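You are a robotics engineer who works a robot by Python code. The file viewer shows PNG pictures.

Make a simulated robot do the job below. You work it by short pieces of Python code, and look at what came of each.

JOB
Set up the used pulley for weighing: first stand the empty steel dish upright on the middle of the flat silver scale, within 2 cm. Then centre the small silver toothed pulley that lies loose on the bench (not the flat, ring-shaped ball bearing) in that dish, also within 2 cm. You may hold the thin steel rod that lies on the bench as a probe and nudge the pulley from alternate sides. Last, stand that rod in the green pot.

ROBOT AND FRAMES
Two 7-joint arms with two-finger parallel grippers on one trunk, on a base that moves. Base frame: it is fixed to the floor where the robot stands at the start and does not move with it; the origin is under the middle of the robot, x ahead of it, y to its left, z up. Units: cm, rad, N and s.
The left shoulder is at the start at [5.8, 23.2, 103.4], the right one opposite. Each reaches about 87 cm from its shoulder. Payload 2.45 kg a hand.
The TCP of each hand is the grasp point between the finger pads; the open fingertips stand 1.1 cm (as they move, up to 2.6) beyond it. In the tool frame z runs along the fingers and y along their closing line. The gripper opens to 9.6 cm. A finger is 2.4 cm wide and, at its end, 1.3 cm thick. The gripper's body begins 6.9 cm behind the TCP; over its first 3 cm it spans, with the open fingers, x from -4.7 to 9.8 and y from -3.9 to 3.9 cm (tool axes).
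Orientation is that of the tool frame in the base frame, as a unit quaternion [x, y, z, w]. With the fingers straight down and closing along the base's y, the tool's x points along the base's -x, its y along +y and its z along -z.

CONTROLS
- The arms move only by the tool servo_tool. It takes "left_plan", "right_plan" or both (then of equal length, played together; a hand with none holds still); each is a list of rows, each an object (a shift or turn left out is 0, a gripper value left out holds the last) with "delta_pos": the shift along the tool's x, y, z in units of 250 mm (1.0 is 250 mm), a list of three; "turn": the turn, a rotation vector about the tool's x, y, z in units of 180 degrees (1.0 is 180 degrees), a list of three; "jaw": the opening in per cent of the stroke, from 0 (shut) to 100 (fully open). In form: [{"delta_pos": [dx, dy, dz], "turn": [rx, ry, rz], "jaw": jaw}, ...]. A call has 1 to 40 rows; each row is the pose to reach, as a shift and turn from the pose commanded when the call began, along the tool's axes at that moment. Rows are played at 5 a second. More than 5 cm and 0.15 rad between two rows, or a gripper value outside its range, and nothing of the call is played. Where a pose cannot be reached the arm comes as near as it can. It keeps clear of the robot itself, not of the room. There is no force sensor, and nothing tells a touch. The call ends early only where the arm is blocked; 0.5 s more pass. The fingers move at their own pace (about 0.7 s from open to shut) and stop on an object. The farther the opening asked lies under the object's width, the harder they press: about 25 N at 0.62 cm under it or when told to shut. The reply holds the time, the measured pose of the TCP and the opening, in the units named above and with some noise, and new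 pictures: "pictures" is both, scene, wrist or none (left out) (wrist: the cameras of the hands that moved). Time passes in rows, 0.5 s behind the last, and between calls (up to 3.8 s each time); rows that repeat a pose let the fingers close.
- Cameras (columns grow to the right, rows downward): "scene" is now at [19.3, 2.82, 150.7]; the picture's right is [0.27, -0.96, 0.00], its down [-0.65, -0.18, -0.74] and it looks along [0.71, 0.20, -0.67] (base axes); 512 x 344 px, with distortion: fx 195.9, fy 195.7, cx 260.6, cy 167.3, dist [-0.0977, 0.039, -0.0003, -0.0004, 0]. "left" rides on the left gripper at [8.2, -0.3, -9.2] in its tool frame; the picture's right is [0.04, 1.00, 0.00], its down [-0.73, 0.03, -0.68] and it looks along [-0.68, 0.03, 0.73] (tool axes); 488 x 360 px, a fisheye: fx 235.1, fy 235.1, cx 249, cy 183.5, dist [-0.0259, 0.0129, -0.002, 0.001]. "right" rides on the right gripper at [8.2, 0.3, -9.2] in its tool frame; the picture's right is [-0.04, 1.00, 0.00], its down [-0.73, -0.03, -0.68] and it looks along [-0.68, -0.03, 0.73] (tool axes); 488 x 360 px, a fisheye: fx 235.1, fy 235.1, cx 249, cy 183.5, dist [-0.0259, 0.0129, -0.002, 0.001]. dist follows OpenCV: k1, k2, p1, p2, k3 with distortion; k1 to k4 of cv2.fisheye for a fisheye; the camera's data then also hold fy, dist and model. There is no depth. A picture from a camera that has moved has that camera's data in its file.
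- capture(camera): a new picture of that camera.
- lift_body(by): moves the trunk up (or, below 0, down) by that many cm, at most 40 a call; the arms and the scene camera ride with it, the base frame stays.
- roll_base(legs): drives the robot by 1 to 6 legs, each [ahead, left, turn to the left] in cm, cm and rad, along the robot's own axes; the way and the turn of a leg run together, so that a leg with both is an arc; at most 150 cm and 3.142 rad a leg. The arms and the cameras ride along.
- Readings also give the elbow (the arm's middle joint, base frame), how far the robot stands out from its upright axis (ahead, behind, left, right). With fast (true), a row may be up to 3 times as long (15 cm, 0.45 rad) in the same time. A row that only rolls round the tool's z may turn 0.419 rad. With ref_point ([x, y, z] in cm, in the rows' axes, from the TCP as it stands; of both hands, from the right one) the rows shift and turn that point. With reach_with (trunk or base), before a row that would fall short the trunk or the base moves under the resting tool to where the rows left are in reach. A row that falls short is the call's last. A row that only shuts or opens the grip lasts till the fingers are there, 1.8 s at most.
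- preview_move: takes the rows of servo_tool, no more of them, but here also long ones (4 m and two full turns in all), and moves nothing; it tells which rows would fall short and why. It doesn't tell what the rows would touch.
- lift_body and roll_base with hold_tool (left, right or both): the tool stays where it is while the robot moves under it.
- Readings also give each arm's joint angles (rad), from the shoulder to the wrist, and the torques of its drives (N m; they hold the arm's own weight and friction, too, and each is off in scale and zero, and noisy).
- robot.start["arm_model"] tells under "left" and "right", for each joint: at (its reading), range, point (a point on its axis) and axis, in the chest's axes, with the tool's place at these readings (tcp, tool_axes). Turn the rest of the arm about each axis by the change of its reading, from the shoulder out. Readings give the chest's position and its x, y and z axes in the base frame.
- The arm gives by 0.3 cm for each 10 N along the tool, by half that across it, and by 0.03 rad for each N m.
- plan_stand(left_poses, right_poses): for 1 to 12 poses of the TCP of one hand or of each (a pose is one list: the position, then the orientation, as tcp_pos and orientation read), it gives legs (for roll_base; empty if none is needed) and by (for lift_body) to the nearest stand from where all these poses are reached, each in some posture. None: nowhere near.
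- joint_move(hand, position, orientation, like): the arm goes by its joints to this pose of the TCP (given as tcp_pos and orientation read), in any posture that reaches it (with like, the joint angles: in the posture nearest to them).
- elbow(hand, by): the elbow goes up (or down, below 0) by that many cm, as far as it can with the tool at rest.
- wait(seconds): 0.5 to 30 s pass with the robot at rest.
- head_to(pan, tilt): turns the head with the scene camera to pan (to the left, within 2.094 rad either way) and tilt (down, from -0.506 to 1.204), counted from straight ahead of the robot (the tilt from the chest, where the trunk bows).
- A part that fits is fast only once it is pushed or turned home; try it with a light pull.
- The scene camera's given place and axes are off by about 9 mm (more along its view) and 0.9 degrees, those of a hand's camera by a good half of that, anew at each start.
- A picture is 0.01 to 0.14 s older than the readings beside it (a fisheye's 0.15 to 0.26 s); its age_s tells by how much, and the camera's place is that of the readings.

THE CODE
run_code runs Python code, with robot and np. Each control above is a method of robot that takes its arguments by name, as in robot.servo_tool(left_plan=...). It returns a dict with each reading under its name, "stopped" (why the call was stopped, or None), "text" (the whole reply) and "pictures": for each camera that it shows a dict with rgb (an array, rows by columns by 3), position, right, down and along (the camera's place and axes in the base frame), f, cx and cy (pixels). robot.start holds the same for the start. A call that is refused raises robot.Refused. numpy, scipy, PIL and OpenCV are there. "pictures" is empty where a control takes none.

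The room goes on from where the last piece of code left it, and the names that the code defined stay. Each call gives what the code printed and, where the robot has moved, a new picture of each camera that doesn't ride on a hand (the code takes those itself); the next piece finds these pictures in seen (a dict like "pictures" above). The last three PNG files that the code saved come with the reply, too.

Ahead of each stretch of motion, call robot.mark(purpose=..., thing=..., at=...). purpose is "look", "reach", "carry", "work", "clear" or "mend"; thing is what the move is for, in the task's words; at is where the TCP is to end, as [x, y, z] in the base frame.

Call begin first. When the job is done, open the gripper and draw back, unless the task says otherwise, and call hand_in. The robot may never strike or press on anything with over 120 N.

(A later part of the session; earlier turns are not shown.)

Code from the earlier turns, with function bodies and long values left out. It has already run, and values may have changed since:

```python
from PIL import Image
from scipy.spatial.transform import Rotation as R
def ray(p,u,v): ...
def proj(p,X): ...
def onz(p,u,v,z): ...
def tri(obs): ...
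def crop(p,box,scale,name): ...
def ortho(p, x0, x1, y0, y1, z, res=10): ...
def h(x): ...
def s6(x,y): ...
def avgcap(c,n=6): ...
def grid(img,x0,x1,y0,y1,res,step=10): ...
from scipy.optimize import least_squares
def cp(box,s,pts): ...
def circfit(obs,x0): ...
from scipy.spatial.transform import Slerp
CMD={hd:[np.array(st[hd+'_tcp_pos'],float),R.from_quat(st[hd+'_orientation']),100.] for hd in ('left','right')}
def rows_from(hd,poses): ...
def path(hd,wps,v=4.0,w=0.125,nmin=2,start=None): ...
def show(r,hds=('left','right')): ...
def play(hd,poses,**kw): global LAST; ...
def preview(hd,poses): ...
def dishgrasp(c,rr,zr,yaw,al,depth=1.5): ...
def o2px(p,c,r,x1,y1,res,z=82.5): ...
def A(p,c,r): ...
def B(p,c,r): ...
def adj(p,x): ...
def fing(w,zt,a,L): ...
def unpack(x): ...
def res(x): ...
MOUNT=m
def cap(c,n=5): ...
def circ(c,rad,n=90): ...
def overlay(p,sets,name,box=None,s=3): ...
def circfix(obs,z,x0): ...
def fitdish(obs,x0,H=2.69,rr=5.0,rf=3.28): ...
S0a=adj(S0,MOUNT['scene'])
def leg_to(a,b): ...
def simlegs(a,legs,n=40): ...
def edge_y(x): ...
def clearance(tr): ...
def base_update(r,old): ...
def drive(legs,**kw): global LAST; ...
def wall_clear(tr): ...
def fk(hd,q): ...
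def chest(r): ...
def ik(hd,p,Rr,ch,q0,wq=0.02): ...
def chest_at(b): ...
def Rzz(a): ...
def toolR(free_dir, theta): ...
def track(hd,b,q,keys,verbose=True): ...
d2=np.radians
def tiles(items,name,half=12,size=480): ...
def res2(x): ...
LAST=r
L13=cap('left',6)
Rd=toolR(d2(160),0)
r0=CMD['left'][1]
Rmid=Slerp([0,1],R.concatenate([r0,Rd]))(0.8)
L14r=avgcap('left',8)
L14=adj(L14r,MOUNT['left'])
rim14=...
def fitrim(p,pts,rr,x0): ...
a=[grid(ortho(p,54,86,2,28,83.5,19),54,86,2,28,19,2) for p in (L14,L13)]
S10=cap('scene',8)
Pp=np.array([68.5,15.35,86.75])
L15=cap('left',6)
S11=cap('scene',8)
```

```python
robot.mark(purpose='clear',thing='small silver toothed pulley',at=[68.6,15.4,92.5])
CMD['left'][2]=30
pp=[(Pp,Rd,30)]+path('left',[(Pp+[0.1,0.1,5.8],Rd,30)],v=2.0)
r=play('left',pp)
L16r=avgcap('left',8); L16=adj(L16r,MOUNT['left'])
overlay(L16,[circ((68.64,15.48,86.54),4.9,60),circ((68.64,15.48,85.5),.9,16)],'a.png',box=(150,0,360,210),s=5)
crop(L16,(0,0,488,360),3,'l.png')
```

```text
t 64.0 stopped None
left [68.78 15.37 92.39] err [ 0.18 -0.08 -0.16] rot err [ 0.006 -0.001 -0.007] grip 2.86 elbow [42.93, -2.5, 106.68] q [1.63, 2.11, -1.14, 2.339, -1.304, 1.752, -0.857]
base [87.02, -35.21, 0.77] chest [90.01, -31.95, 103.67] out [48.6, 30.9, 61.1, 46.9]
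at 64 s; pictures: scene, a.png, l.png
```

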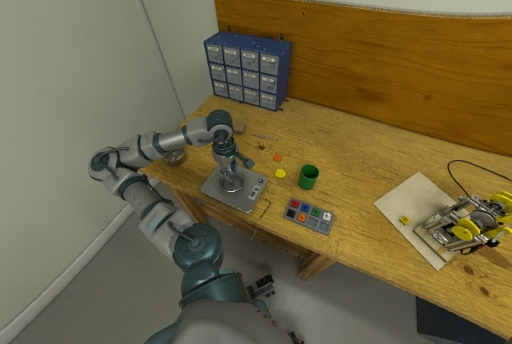

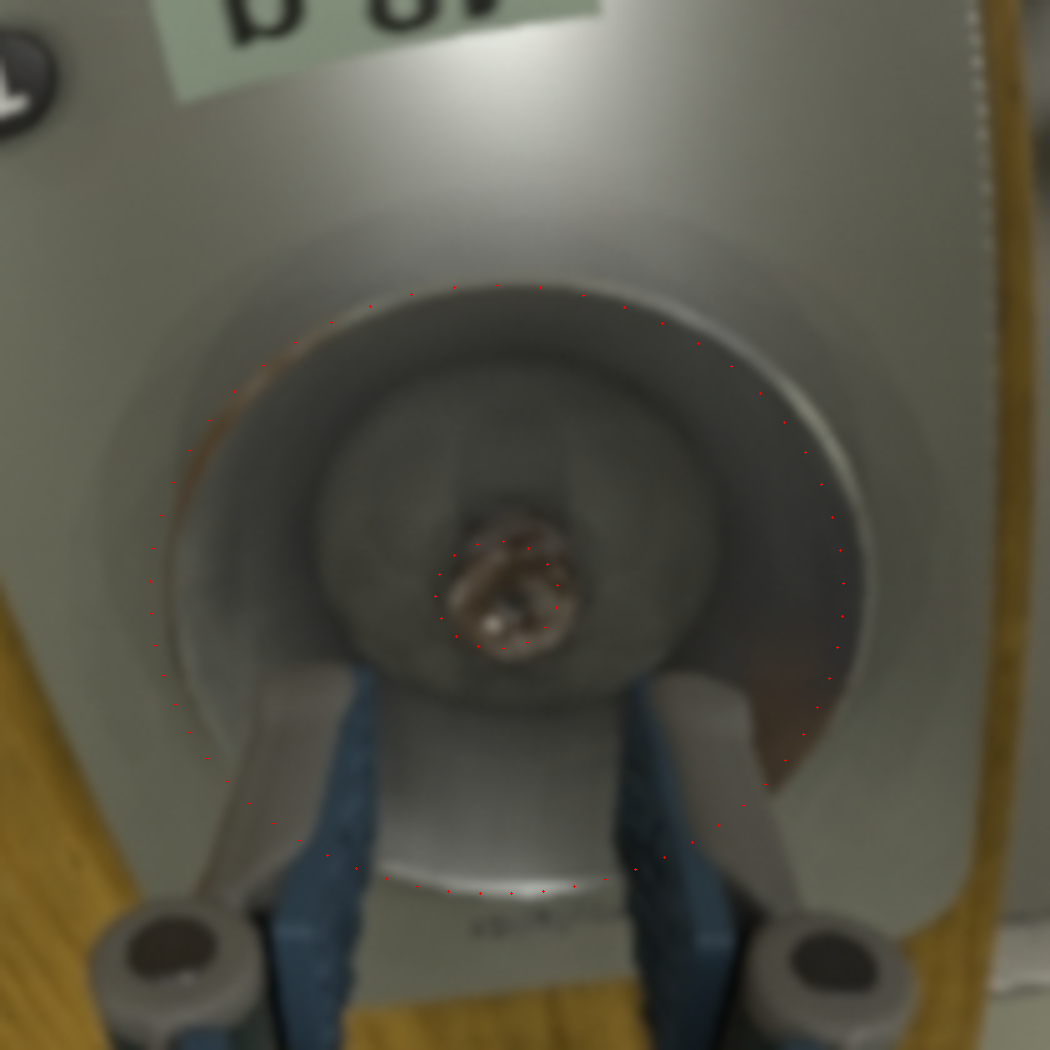

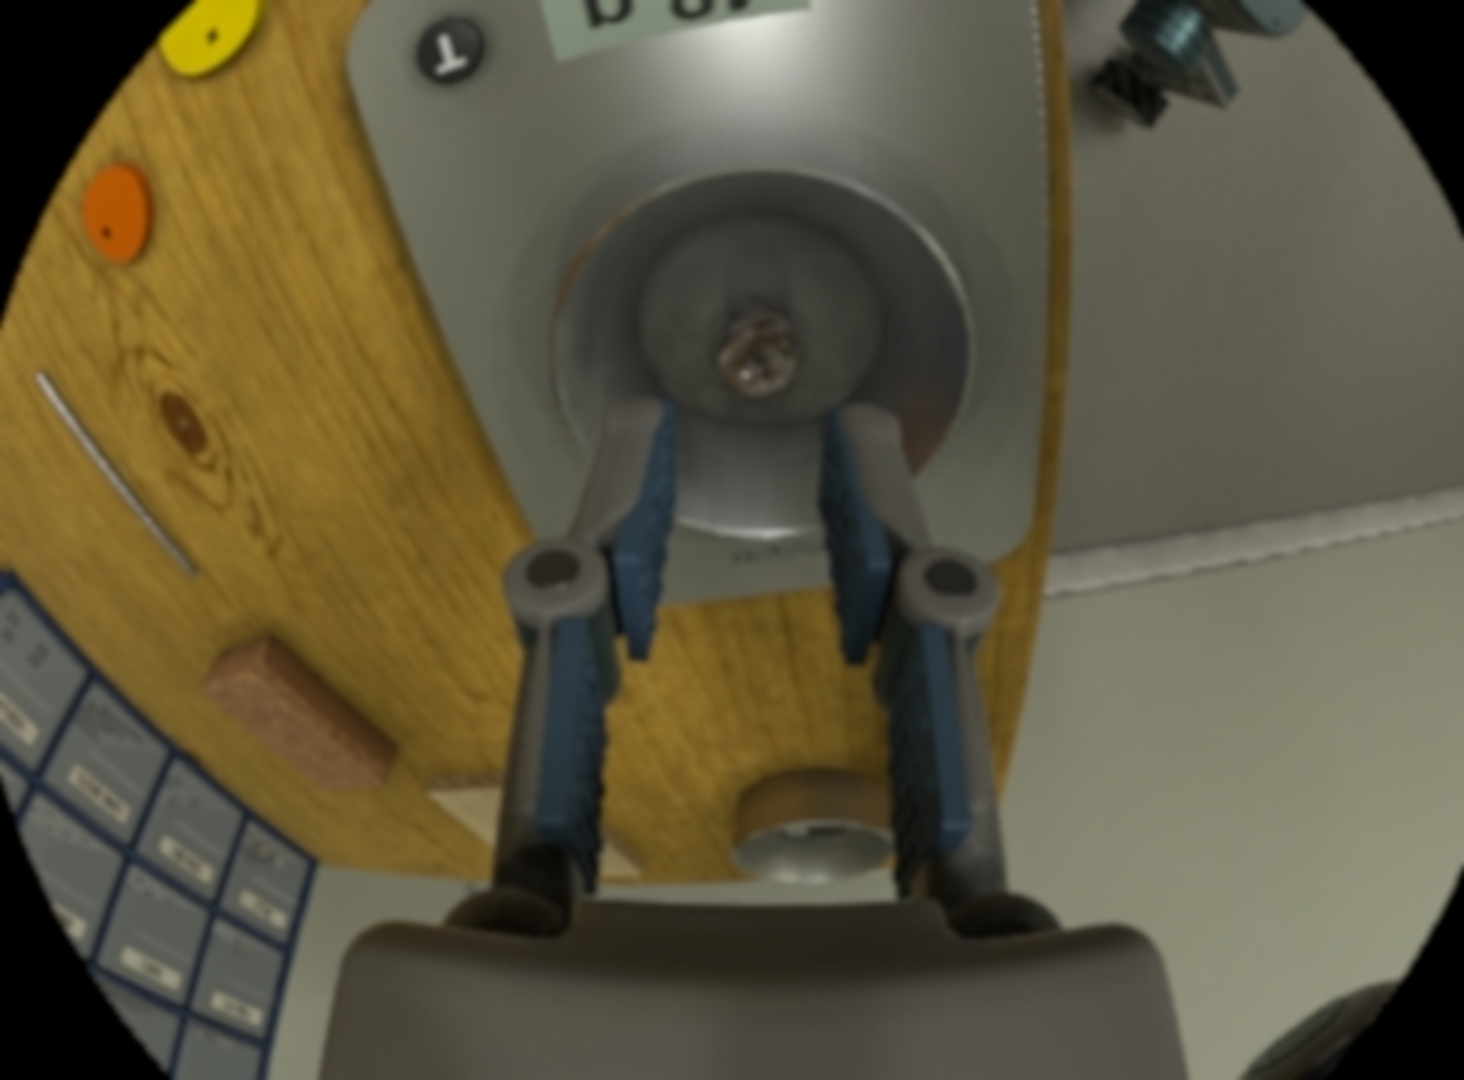

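```python
potS=cp((195,130),8,[(905,272),(945,280),(978,305),(991,342),(975,375),(935,388),(890,380),(855,355),(842,322),(858,288)])
potL=cp((130,80),5,[(390,224),(330,238),(285,275),(264,330),(280,385),(325,425),(370,443),(450,236),(485,255)])
print('pot rim',circfit([(S10,potS),(L13,potL)],[96,25,90,3]))
potbS=cp((195,130),8,[(826,425),(845,462),(885,478),(925,470)]); potbL=cp((130,80),5,[(355,135),(385,110),(425,102),(470,111),(510,138),(530,175)])
print('pot base',circfix([(S10,potbS),(L13,potbL)],81.75,[96,25,3]))
print('rod',[onz(p,u/3-.33,v/3-.33,81.95).round(2) for p,u,v in ((L16,41,374),(L16,196,576),(L14,22,410),(L14,189,613))])
TH=d2(10); Rrod=toolR(np.pi+0.019,TH); zr=Rrod.apply([0,0,1])
tipc=np.array([77.7,45.15,81.75+0.2+0.05]); Gr=tipc-2.58*zr; print(Gr)
robot.mark(purpose='reach',thing='thin steel rod',at=Gr.round(1).tolist())
pp=path('left',[((72.5,28,92.5),Slerp([0,1],R.concatenate([Rd,Rrod]))(0.5),28),(Gr+[0,0,3.5],Rrod,26)],v=3.8); print(len(pp))
preview('left',pp+[(Gr,Rrod,26)])
r=play('left',pp)
L17r=avgcap('left',8); L17=adj(L17r,MOUNT['left']); S12=cap('scene',8)
overlay(L17,[np.linspace([66.56,44.95,81.95],[79.69,45.2,81.95],14)],'a.png',box=(150,40,350,300),s=4)
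```

```text
pot rim (array([96.05, 24.83, 90.67,  3.28]), np.float64(0.065))
pot base (array([96.06, 25.1 ,  2.86]), np.float64(0.089))
rod [array([79.41, 45.19, 81.95]), array([66.33, 45.22, 81.95]), array([79.25, 45.09, 81.95]), array([66.32, 44.93, 81.95])]
[78.148 45.159 84.541]
11
every row is in reach
t 66.9 stopped None
left [78.32 44.93 87.9 ] err [ 0.17 -0.23 -0.14] rot err [ 0.004 -0.     0.003] grip 2.5 elbow [64.73, 18.6, 102.05] q [1.585, 1.19, -1.115, 1.107, -1.908, 1.906, -0.909]
base [87.03, -35.2, 0.77] chest [90.19, -31.7, 103.61] out [59.6, 30.8, 67.0, 46.9]
at 67 s; pictures: scene, a.png
```

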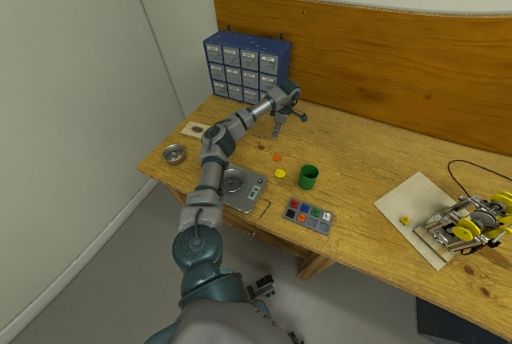

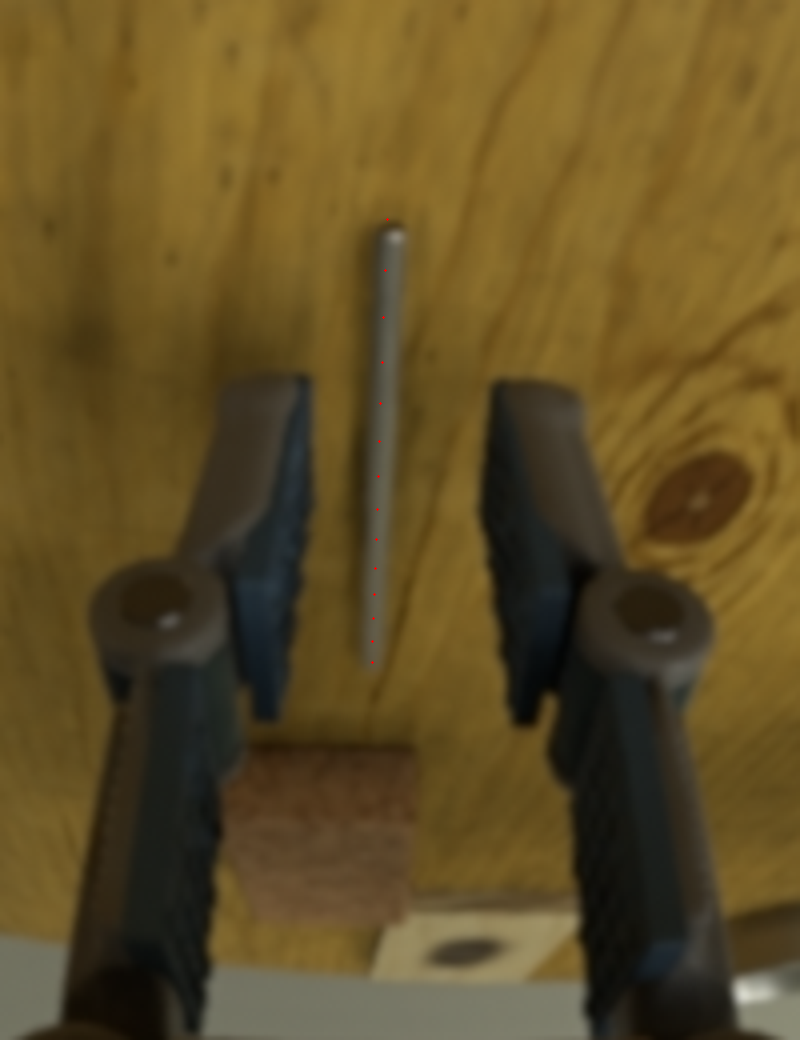

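```python
e1,e2,kn=cp((150,40),4,[(393,234),(372,668),(698,498)])
print(onz(L17,*e1,82.0),onz(L17,*e2,82.0),'knot',onz(L17,*kn,81.75),tri([(L17,*kn),(L16,184/3-.33,425/3-.33),(L13,*cp((130,80),5,[(615,721)])[0])]))
print('dia',np.linalg.norm(onz(L17,*cp((150,40),4,[(377,260)])[0],82)-onz(L17,*cp((150,40),4,[(406,260)])[0],82)))
Gr2=np.array([78.0,45.3,84.3])
pp=path('left',[(Gr2,Rrod,26)],v=1.0)
r=play('left',pp+[(Gr2,Rrod,26),(Gr2,Rrod,0)])
L18r=avgcap('left',8); L18=adj(L18r,MOUNT['left'])
overlay(L18,[np.linspace([66.5,44.9,81.98],[79.6,45.1,81.98],14)],'a.png',box=(170,90,330,270),s=6)
```

```text
[79.435 45.091 82.   ] [66.332 44.932 82.   ] knot [73.319 38.092 81.75 ] (array([73.147, 38.167, 81.786]), [0.18, 0.15, 0.13])
dia 0.4775688159956253
t 69.1 stopped None
left [78.28 45.23 84.63] err [ 0.28 -0.07  0.33] rot err [ 0.003 -0.006 -0.005] grip 0.47 elbow [64.32, 18.37, 101.02] q [1.517, 1.194, -1.124, 1.096, -1.888, 1.827, -0.915]
base [87.02, -35.21, 0.77] chest [90.22, -32.08, 103.54] out [59.6, 30.8, 67.2, 47.0]
at 69 s; pictures: scene, a.png
```

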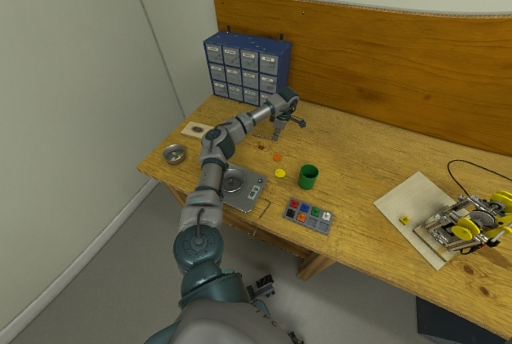

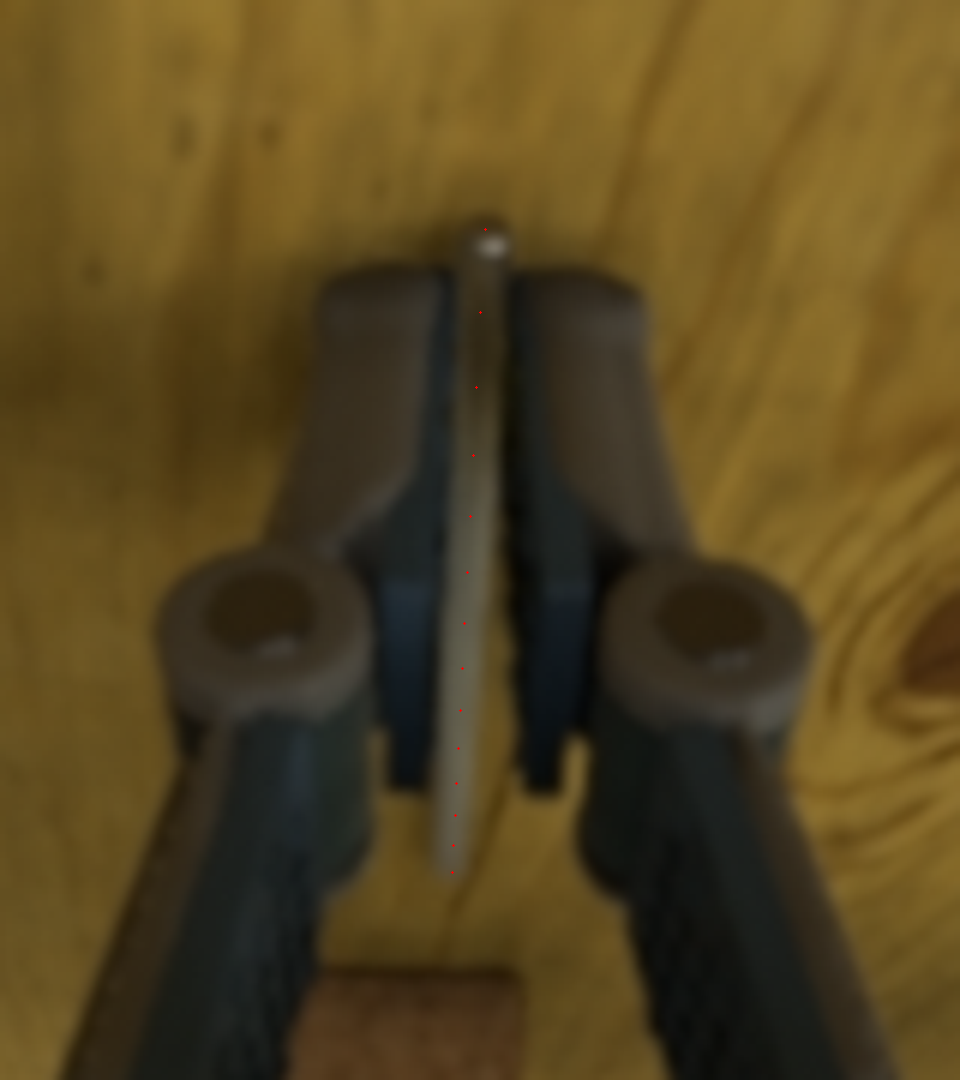

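```python
pm=np.array(r['left_tcp_pos']); qm=R.from_quat(r['left_orientation'])
e1,e2=cp((170,90),6,[(487,240),(452,882)])
E1=onz(L18,*e1,82.0); E2=onz(L18,*e2,82.0); print(E1,E2)
rod_t=qm.inv().apply(np.array([E1,E2])-pm); print(rod_t)
robot.mark(purpose='carry',thing='thin steel rod',at=[93.5,24.2,94.5])
r=play('left',path('left',[(Gr2+[0.3,-0.5,3.5],Rrod,0)],v=1.4))
L19=cap('left',6); S13=cap('scene',8)
pm=np.array(r['left_tcp_pos']); qm=R.from_quat(r['left_orientation']); Ew=qm.apply(rod_t)+pm
overlay(L19,[np.linspace(*Ew,14)],'a.png',box=(170,90,330,270),s=6)
overlay(S13,[Ew],'b.png',box=(235,100,335,200),s=9)
```

```text
[79.485 45.071 82.   ] [66.136 44.885 82.   ]
[[  1.626   0.184   2.391]
 [-11.535   0.186   4.626]]
t 70.4 stopped None
left [78.68 44.83 87.76] err [ 0.38  0.03 -0.04] rot err [ 0.006 -0.004 -0.001] grip 0.47 elbow [64.6, 18.49, 102.08] q [1.576, 1.19, -1.11, 1.121, -1.904, 1.906, -0.902]
base [87.03, -35.21, 0.77] chest [90.15, -31.78, 103.57] out [59.6, 30.8, 66.6, 46.9]
at 70 s; pictures: scene, a.png, b.png
```

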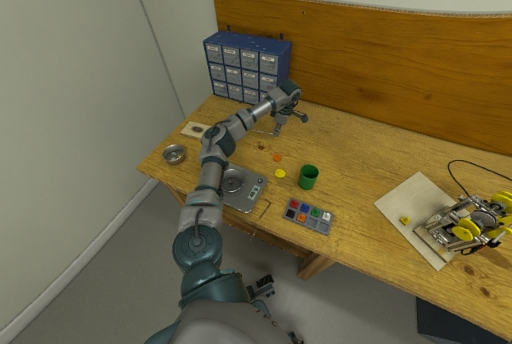

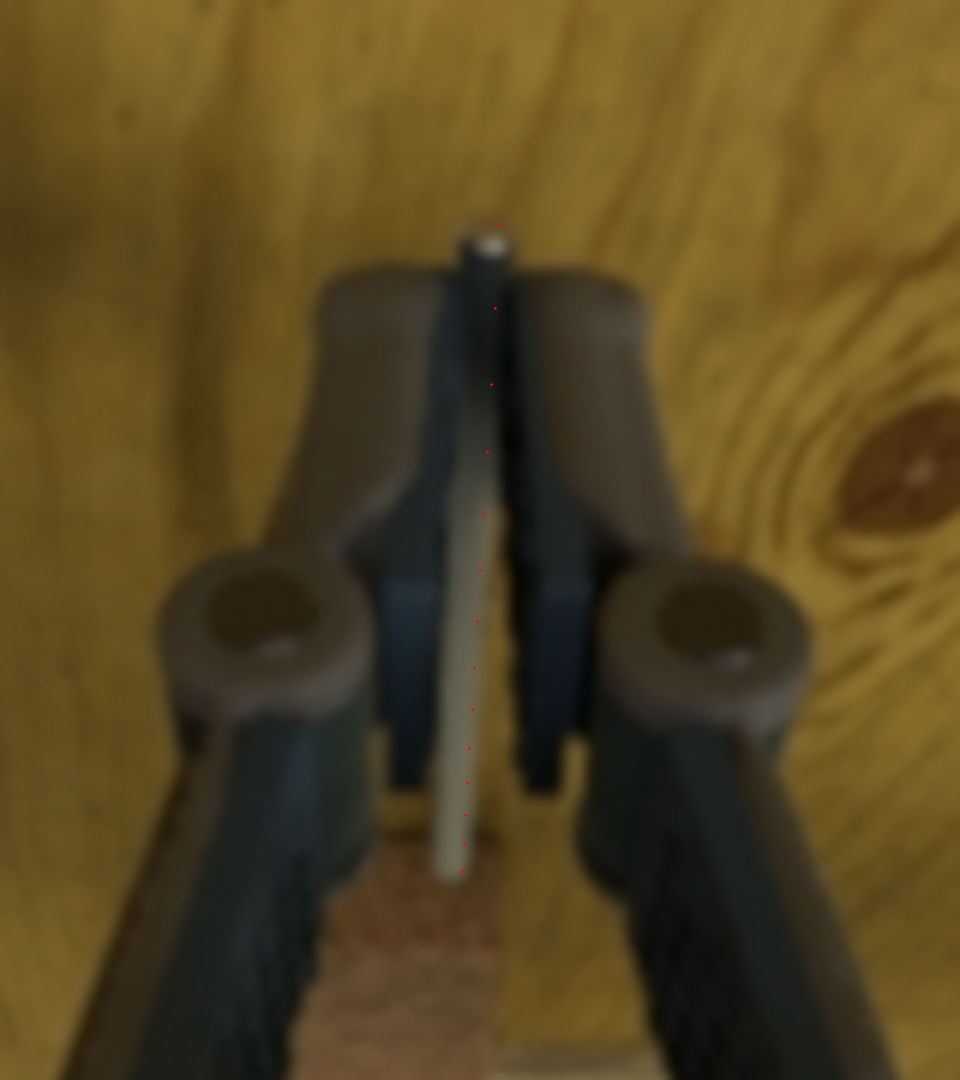

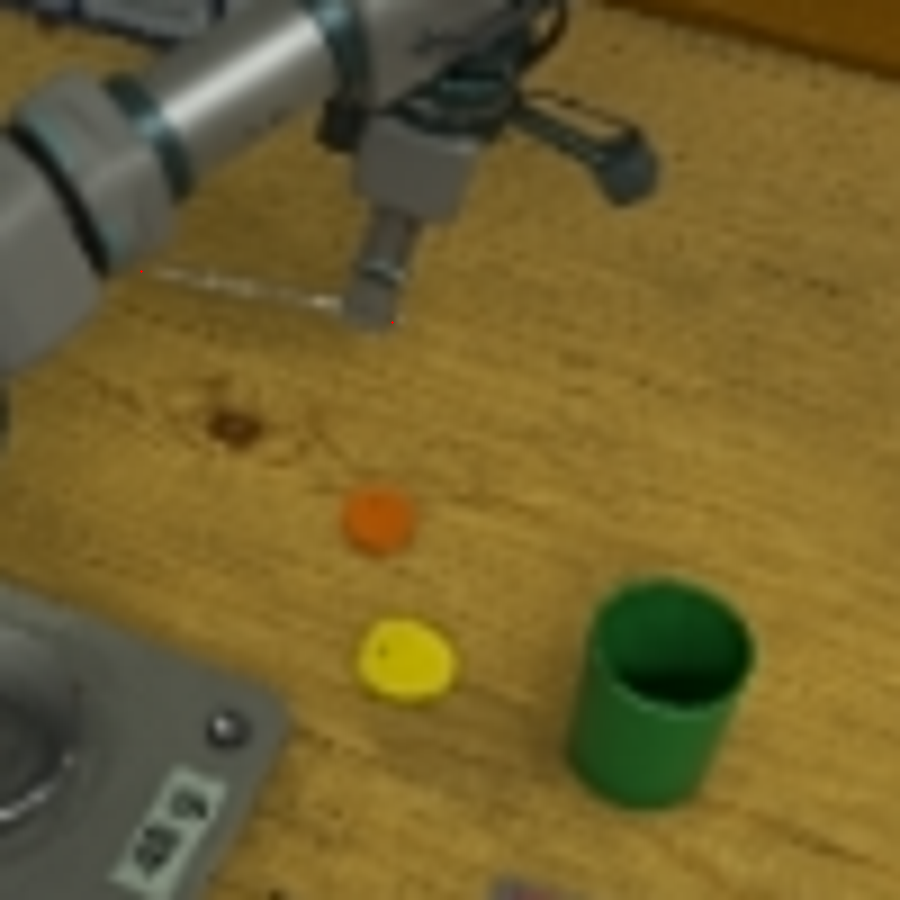

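```python
rodT=np.array([[1.6,0,2.36],[-11.35,0,4.56]])
POT=np.array([96.05,24.9]); AZ=d2(20)
def rodpose(bottom,lean):
    Rr=toolR(AZ+np.pi,-(d2(80.4)-lean)); return np.array(bottom)-Rr.apply(rodT[1]),Rr
p_over,R_over=rodpose((*POT,92.6),d2(11)); print(p_over,R_over.apply(rodT)+p_over)
sl=Slerp([0,1],R.concatenate([Rrod,R_over]))
p0=CMD['left'][0]
pp=path('left',[(np.array([81,41.5,95.5]),sl(0.25),0),(np.array([88,31.5,104.5]),sl(0.68),0),(p_over,R_over,0)],v=3.6,w=0.115)
print(len(pp)); print(np.array([q.apply(rodT[1])+p for p,q,j in pp]).round(1))
p_in,R_in=rodpose((*(POT-0.3*np.array([np.cos(AZ),np.sin(AZ)])),82.2),d2(17)); print(p_in)
preview('left',pp+[(p_in,R_in,0)])
q=np.array(LAST['left_joint angles']); ch=chest(LAST)
for p,rr,j in pp[::3]+[(p_over,R_over,0),(p_in,R_in,0)]:
    q,e=ik('left',p,rr,ch,q); pts=fk('left',q)[2]; print(q.round(2),round(e,2),(ch[1]@pts[3]+ch[0]).round(0),(ch[1]@pts[5]+ch[0]).round(0))
```

```text
[ 95.792  24.806 104.829] [[ 98.396  25.754 105.496]
 [ 96.05   24.9    92.6  ]]
15
[[66.6 44.3 85.7]
 [67.5 43.5 86.7]
 [68.8 42.3 87.9]
 [70.3 41.1 88.9]
 [72.  39.6 89.8]
 [73.9 37.9 90.9]
 [76.  36.  92. ]
 [78.3 34.1 92.9]
 [80.8 32.3 93.4]
 [83.4 30.6 93.3]
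 [86.2 29.1 93. ]
 [89.2 27.7 92.7]
 [92.4 26.3 92.6]
 [95.  25.3 92.6]
 [96.  24.9 92.6]]
[96.712 25.141 94.39 ]
every row is in reach
[ 1.58  1.19 -1.1   1.11 -1.89  1.9  -0.91] 0.0 [ 65.  19. 102.] [ 81.  45. 109.]
[ 1.6   1.32 -0.98  1.3  -1.66  1.84 -0.72] 0.0 [ 60.  17. 103.] [ 78.  41. 116.]
[ 1.61  1.48 -0.92  1.57 -1.41  1.64 -0.48] 0.0 [ 56.  14. 104.] [ 75.  34. 120.]
[ 1.63  1.66 -0.97  1.87 -1.25  1.25 -0.28] 0.0 [ 51.  10. 105.] [ 74.  27. 119.]
[ 1.62  1.77 -1.09  2.17 -1.34  0.74 -0.03] 0.0 [ 49.   7. 105.] [ 76.  20. 114.]
[ 1.6   1.78 -1.13  2.26 -1.52  0.56  0.17] 0.0 [ 48.   7. 105.] [ 78.  18. 112.]
[ 1.48  1.75 -1.31  2.28 -1.79  0.44  0.27] 0.0 [ 49.   8. 105.] [ 79.  19. 104.]
at 70 s; pictures: scene
```

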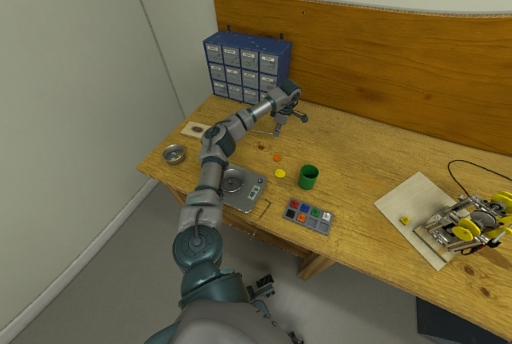

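```python
r=play('left',pp)
L20=cap('left',6); S14=cap('scene',8)
pm=np.array(r['left_tcp_pos']); qm=R.from_quat(r['left_orientation']); Ew=qm.apply(rodT)+pm; print(Ew)
overlay(L20,[np.linspace(*Ew,14),circ((*POT,90.67),3.25,40)],'a.png',box=(150,90,350,320),s=5)
overlay(S14,[Ew,circ((*POT,90.67),3.25,20)],'b.png',box=(255,110,355,210),s=9)
```

```text
t 73.7 stopped None
left [ 96.01  24.74 104.73] err [ 0.22 -0.07 -0.1 ] rot err [ 0.003 -0.003 -0.003] grip 0.47 elbow [48.09, 7.09, 106.64] q [1.428, 1.798, -0.977, 2.276, -1.518, 0.524, 0.187]
base [87.02, -35.21, 0.77] chest [90.07, -31.96, 103.62] out [51.2, 30.9, 64.6, 46.9]
[[ 98.616  25.679 105.407]
 [ 96.3    24.867  92.502]]
at 74 s; pictures: scene, a.png, b.png
```

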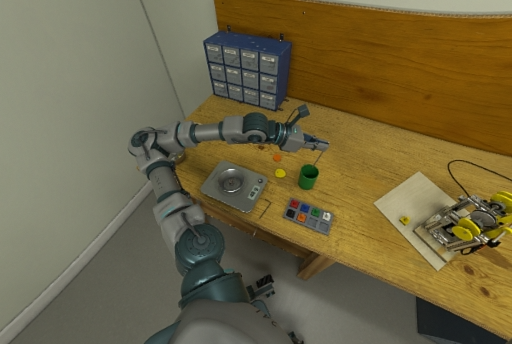

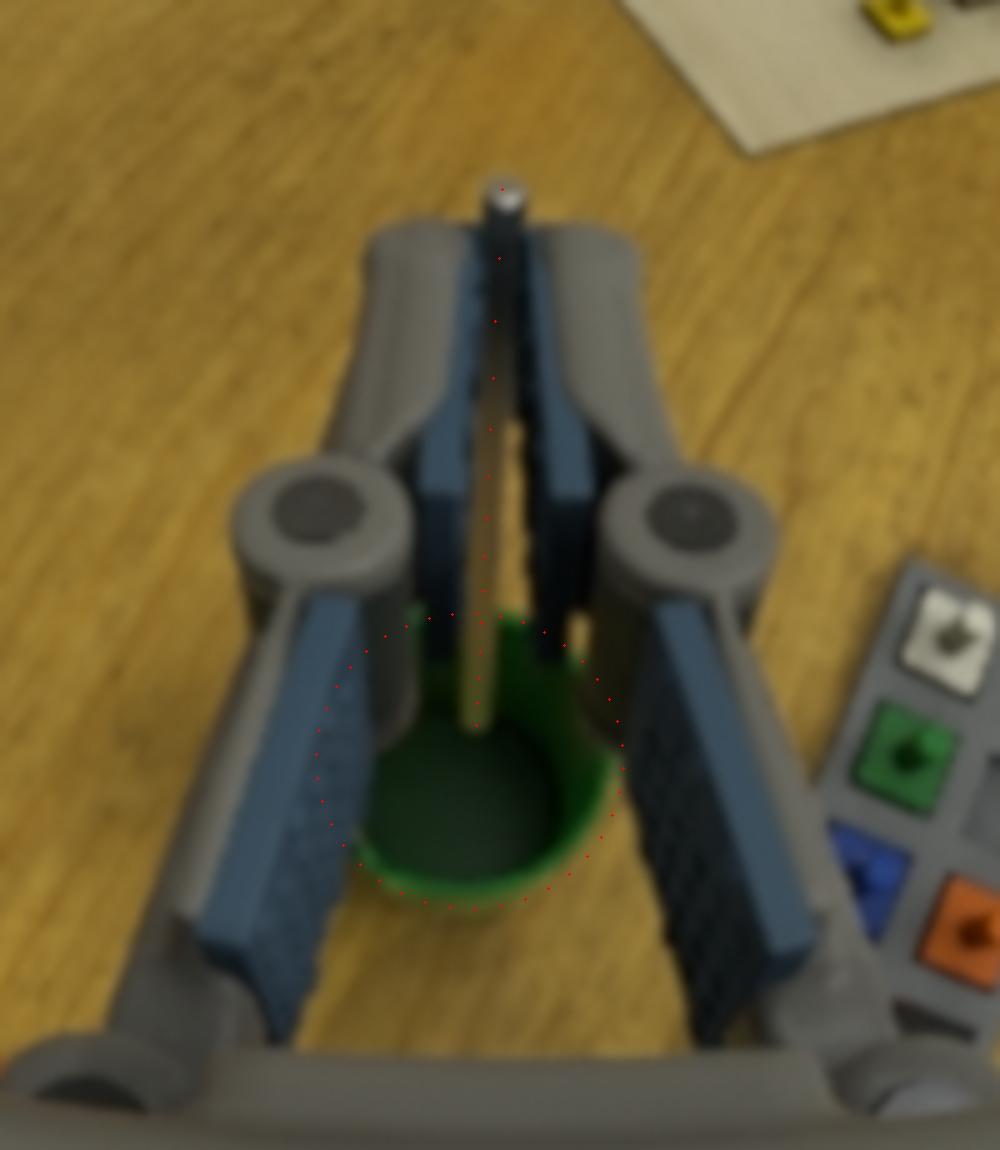

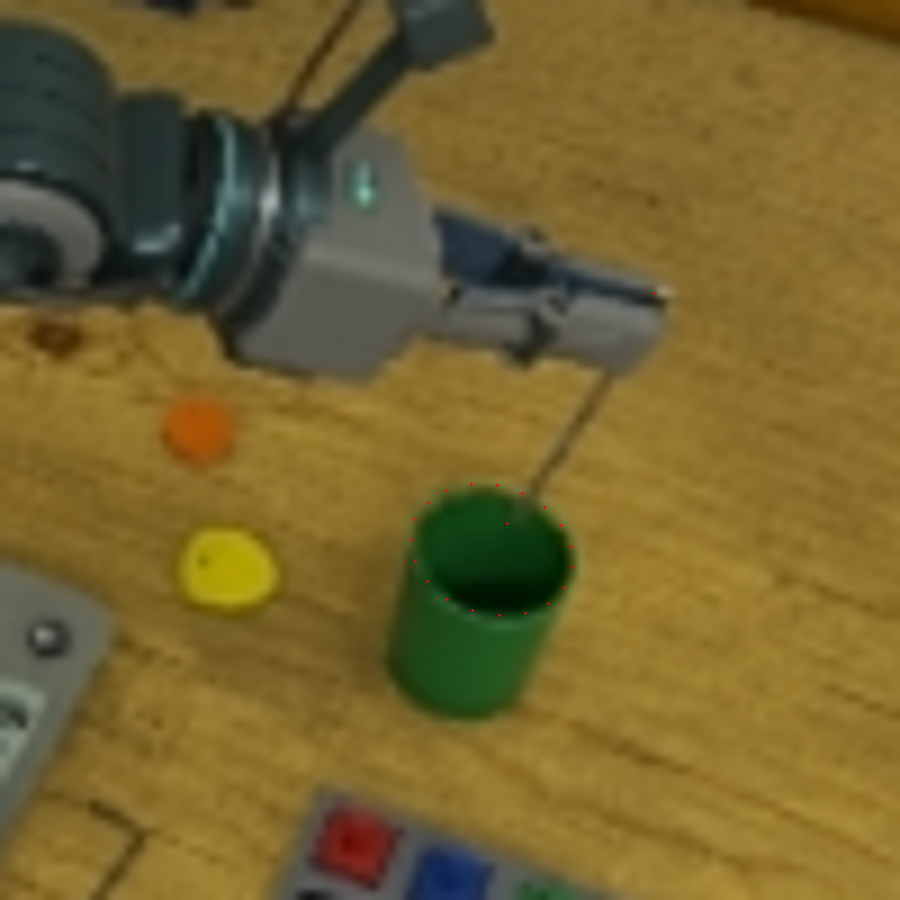

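```python
u=np.array([np.cos(AZ),np.sin(AZ)]); off=np.array([-0.2,0.05])
pa,Ra=rodpose((*(POT+off-0.3*u),86.5),d2(13))
p_in,R_in=rodpose((*(POT+off-0.3*u),82.1),d2(16.5))
robot.mark(purpose='carry',thing='thin steel rod',at=p_in.round(1).tolist())
r=play('left',path('left',[(pa,Ra,0),(p_in,R_in,0)],v=1.8))
L21=cap('left',6); S15=cap('scene',8)
pm=np.array(r['left_tcp_pos']); qm=R.from_quat(r['left_orientation']); Ew=qm.apply(rodT)+pm; print(Ew)
overlay(L21,[np.linspace(*Ew,14),circ((*POT,90.67),3.25,40)],'a.png',box=(150,90,350,320),s=5)
overlay(S15,[Ew,circ((*POT,90.67),3.25,20)],'b.png',box=(255,110,355,210),s=9)
```

```text
t 75.7 stopped None
left [96.59 24.94 94.29] err [ 0.18 -0.21 -0.01] rot err [ 0.001 -0.008 -0.006] grip 0.47 elbow [48.83, 7.76, 106.27] q [1.33, 1.775, -1.19, 2.293, -1.799, 0.374, 0.293]
base [87.02, -35.21, 0.77] chest [90.08, -31.97, 103.6] out [51.7, 30.9, 64.6, 46.9]
[[99.245 25.889 94.711]
 [95.845 24.646 82.084]]
at 76 s; pictures: scene, a.png, b.png
```

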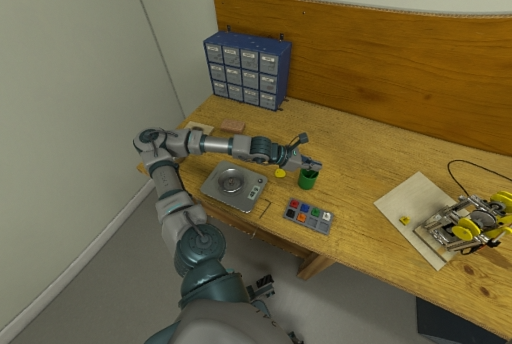

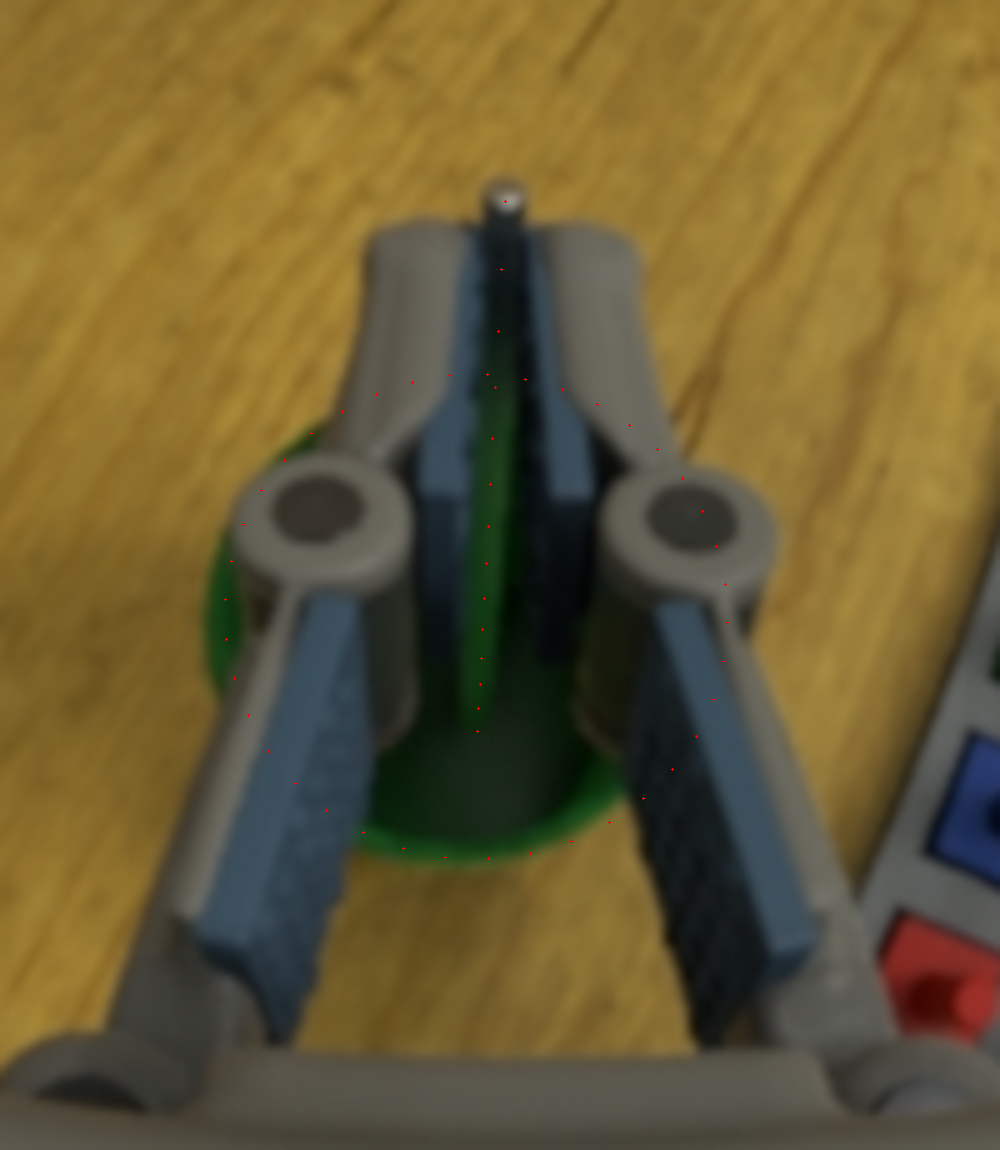

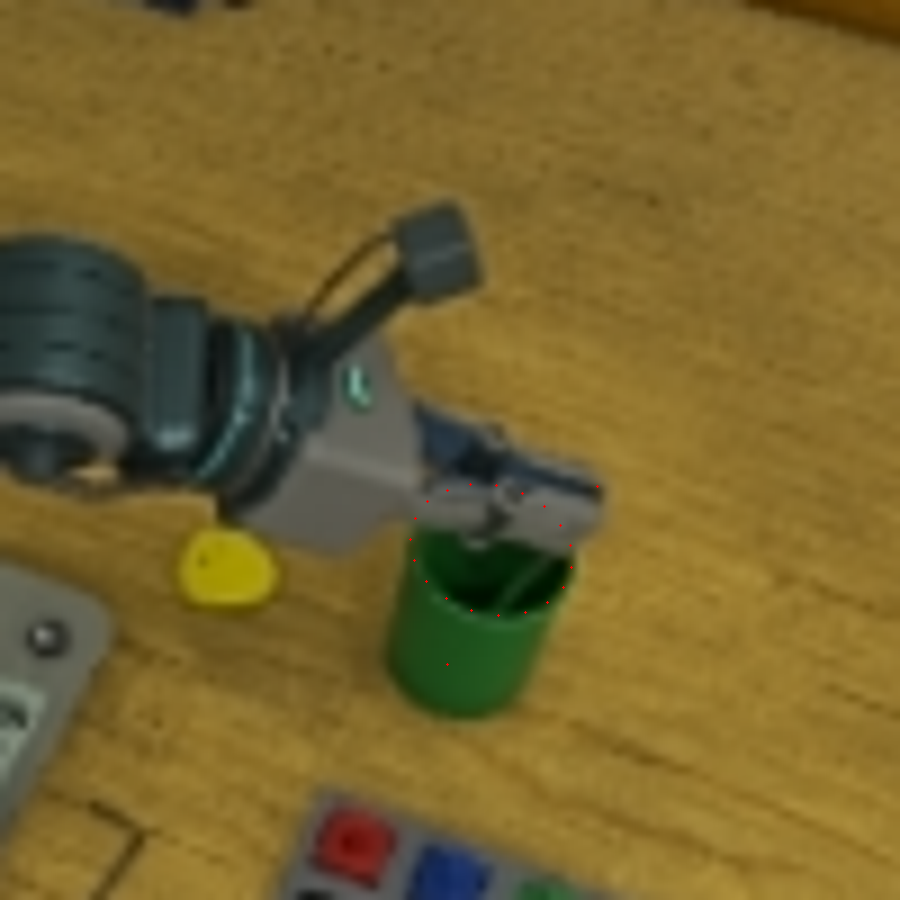

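```python
zi=R_in.apply([0,0,1]); Pend=p_in+[-6,-1.5,16]
robot.mark(purpose='clear',thing='thin steel rod',at=Pend.round(1).tolist())
CMD['left'][2]=45
pp=[(p_in,R_in,45),(p_in,R_in,45)]+path('left',[(p_in-2.5*zi+[0,0,2.5],R_in,45),(Pend,R_in,80)],v=3.2)
preview('left',pp)
r=play('left',pp)
L22=cap('left',8); S16=cap('scene',10)
crop(L22,(0,0,488,360),3,'l.png'); crop(S16,(190,130,340,235),8,'b.png')
```

```text
every row is in reach
t 78.4 stopped None
left [ 90.55  23.26 110.22] err [ 0.14 -0.39 -0.08] rot err [ 0.001 -0.006 -0.003] grip 7.74 elbow [46.1, 4.28, 107.16] q [1.536, 1.885, -0.843, 2.217, -1.185, 0.812, 0.0]
base [87.02, -35.21, 0.77] chest [89.93, -32.0, 103.64] out [48.7, 30.9, 64.0, 46.9]
at 78 s; pictures: scene, l.png, b.png
```

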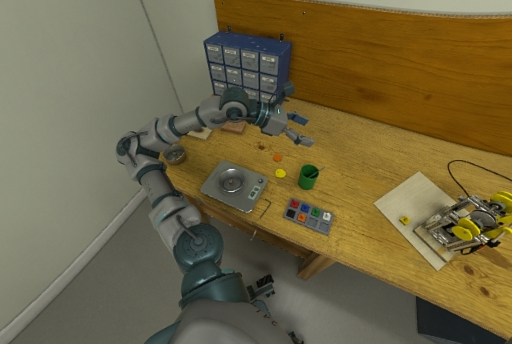

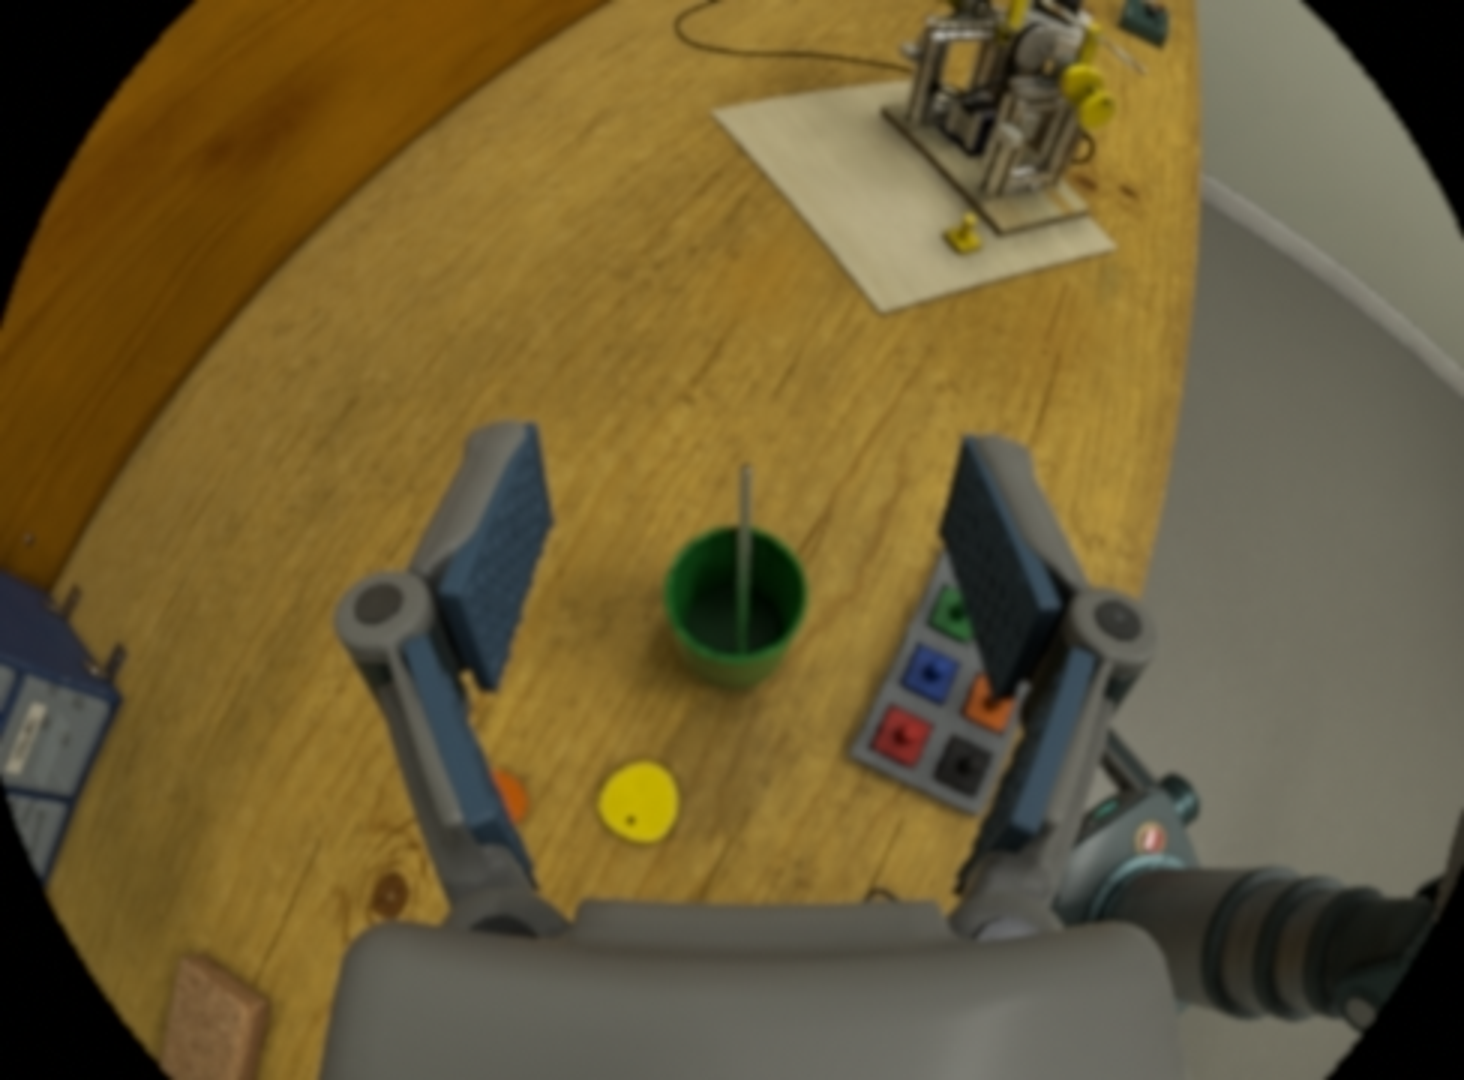

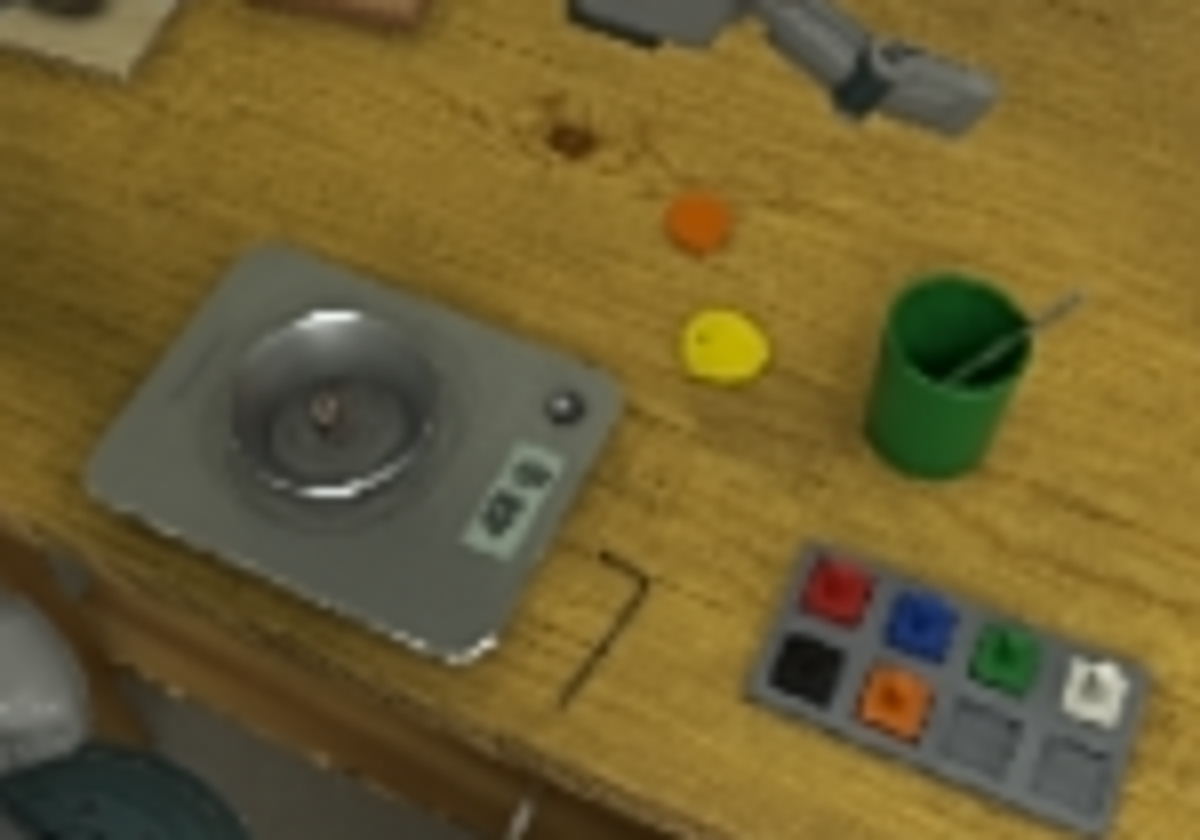

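```python
top,e=tri([(S16,*cp((190,130),8,[(1082,297)])[0]),(L22,745/3-.33,464/3-.33)]); print('rod top',top,e,'lean',np.degrees(np.arccos((top[2]-82.2)/13.1)))
cs=[onz(S16,*uv,83.5) for uv in cp((190,130),8,[(268,233),(634,385),(470,676),(74,483)])]
print('scale centre',np.mean(cs,0))
rimF=cp((190,130),8,[(335,313),(400,332),(436,395),(415,460),(330,494),(262,470),(232,410),(262,340)])
print('dish',circfix([(S16,rimF)],86.55,[69,15,5]),'pulley',onz(S16,*cp((190,130),8,[(326,407)])[0],85.4))
S17=cap('scene',10); print('change',np.abs(S17['rgb'].astype(int)-S16['rgb'])[150:220,195:335].max())
a=[grid(ortho(p,25,115,0,60,82,8),25,115,0,60,8) for p in (S0a,S17)]
Image.fromarray(np.hstack(a)).save('o1.png')
```

```text
rod top [101.043  26.76   92.611] [0.06, 0.06] lean 37.37189918132551
scale centre [69.822 15.554 83.5  ]
dish (array([69.08, 15.28,  4.95]), np.float64(0.15)) pulley [68.438 15.436 85.4  ]
change 2
at 78 s; pictures: o1.png
```

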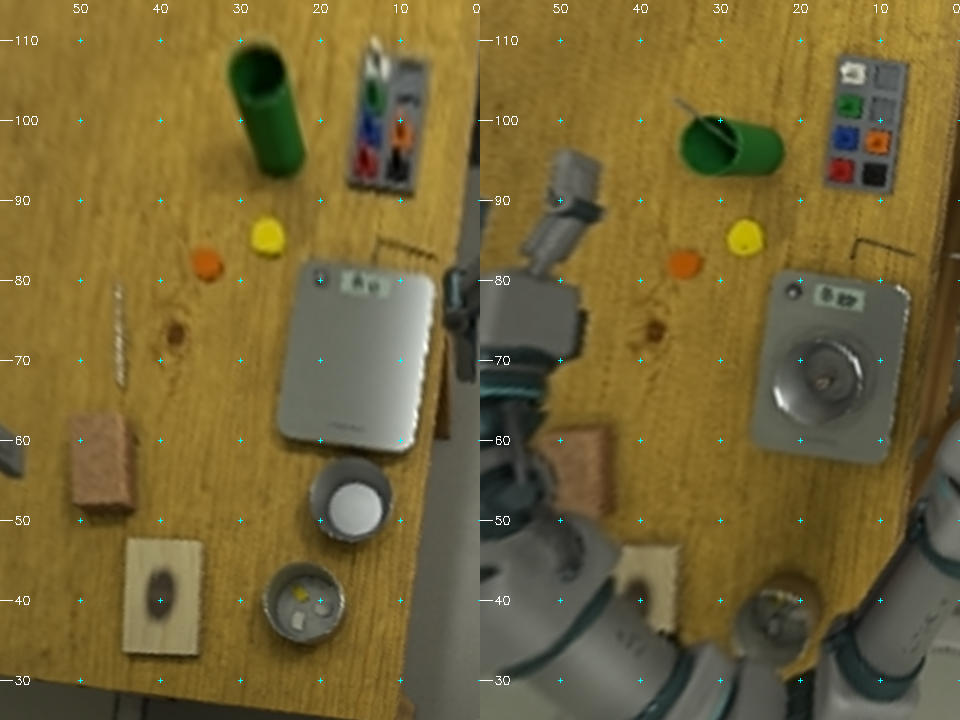

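Request:
hand_in()

```text
Handed in.
```

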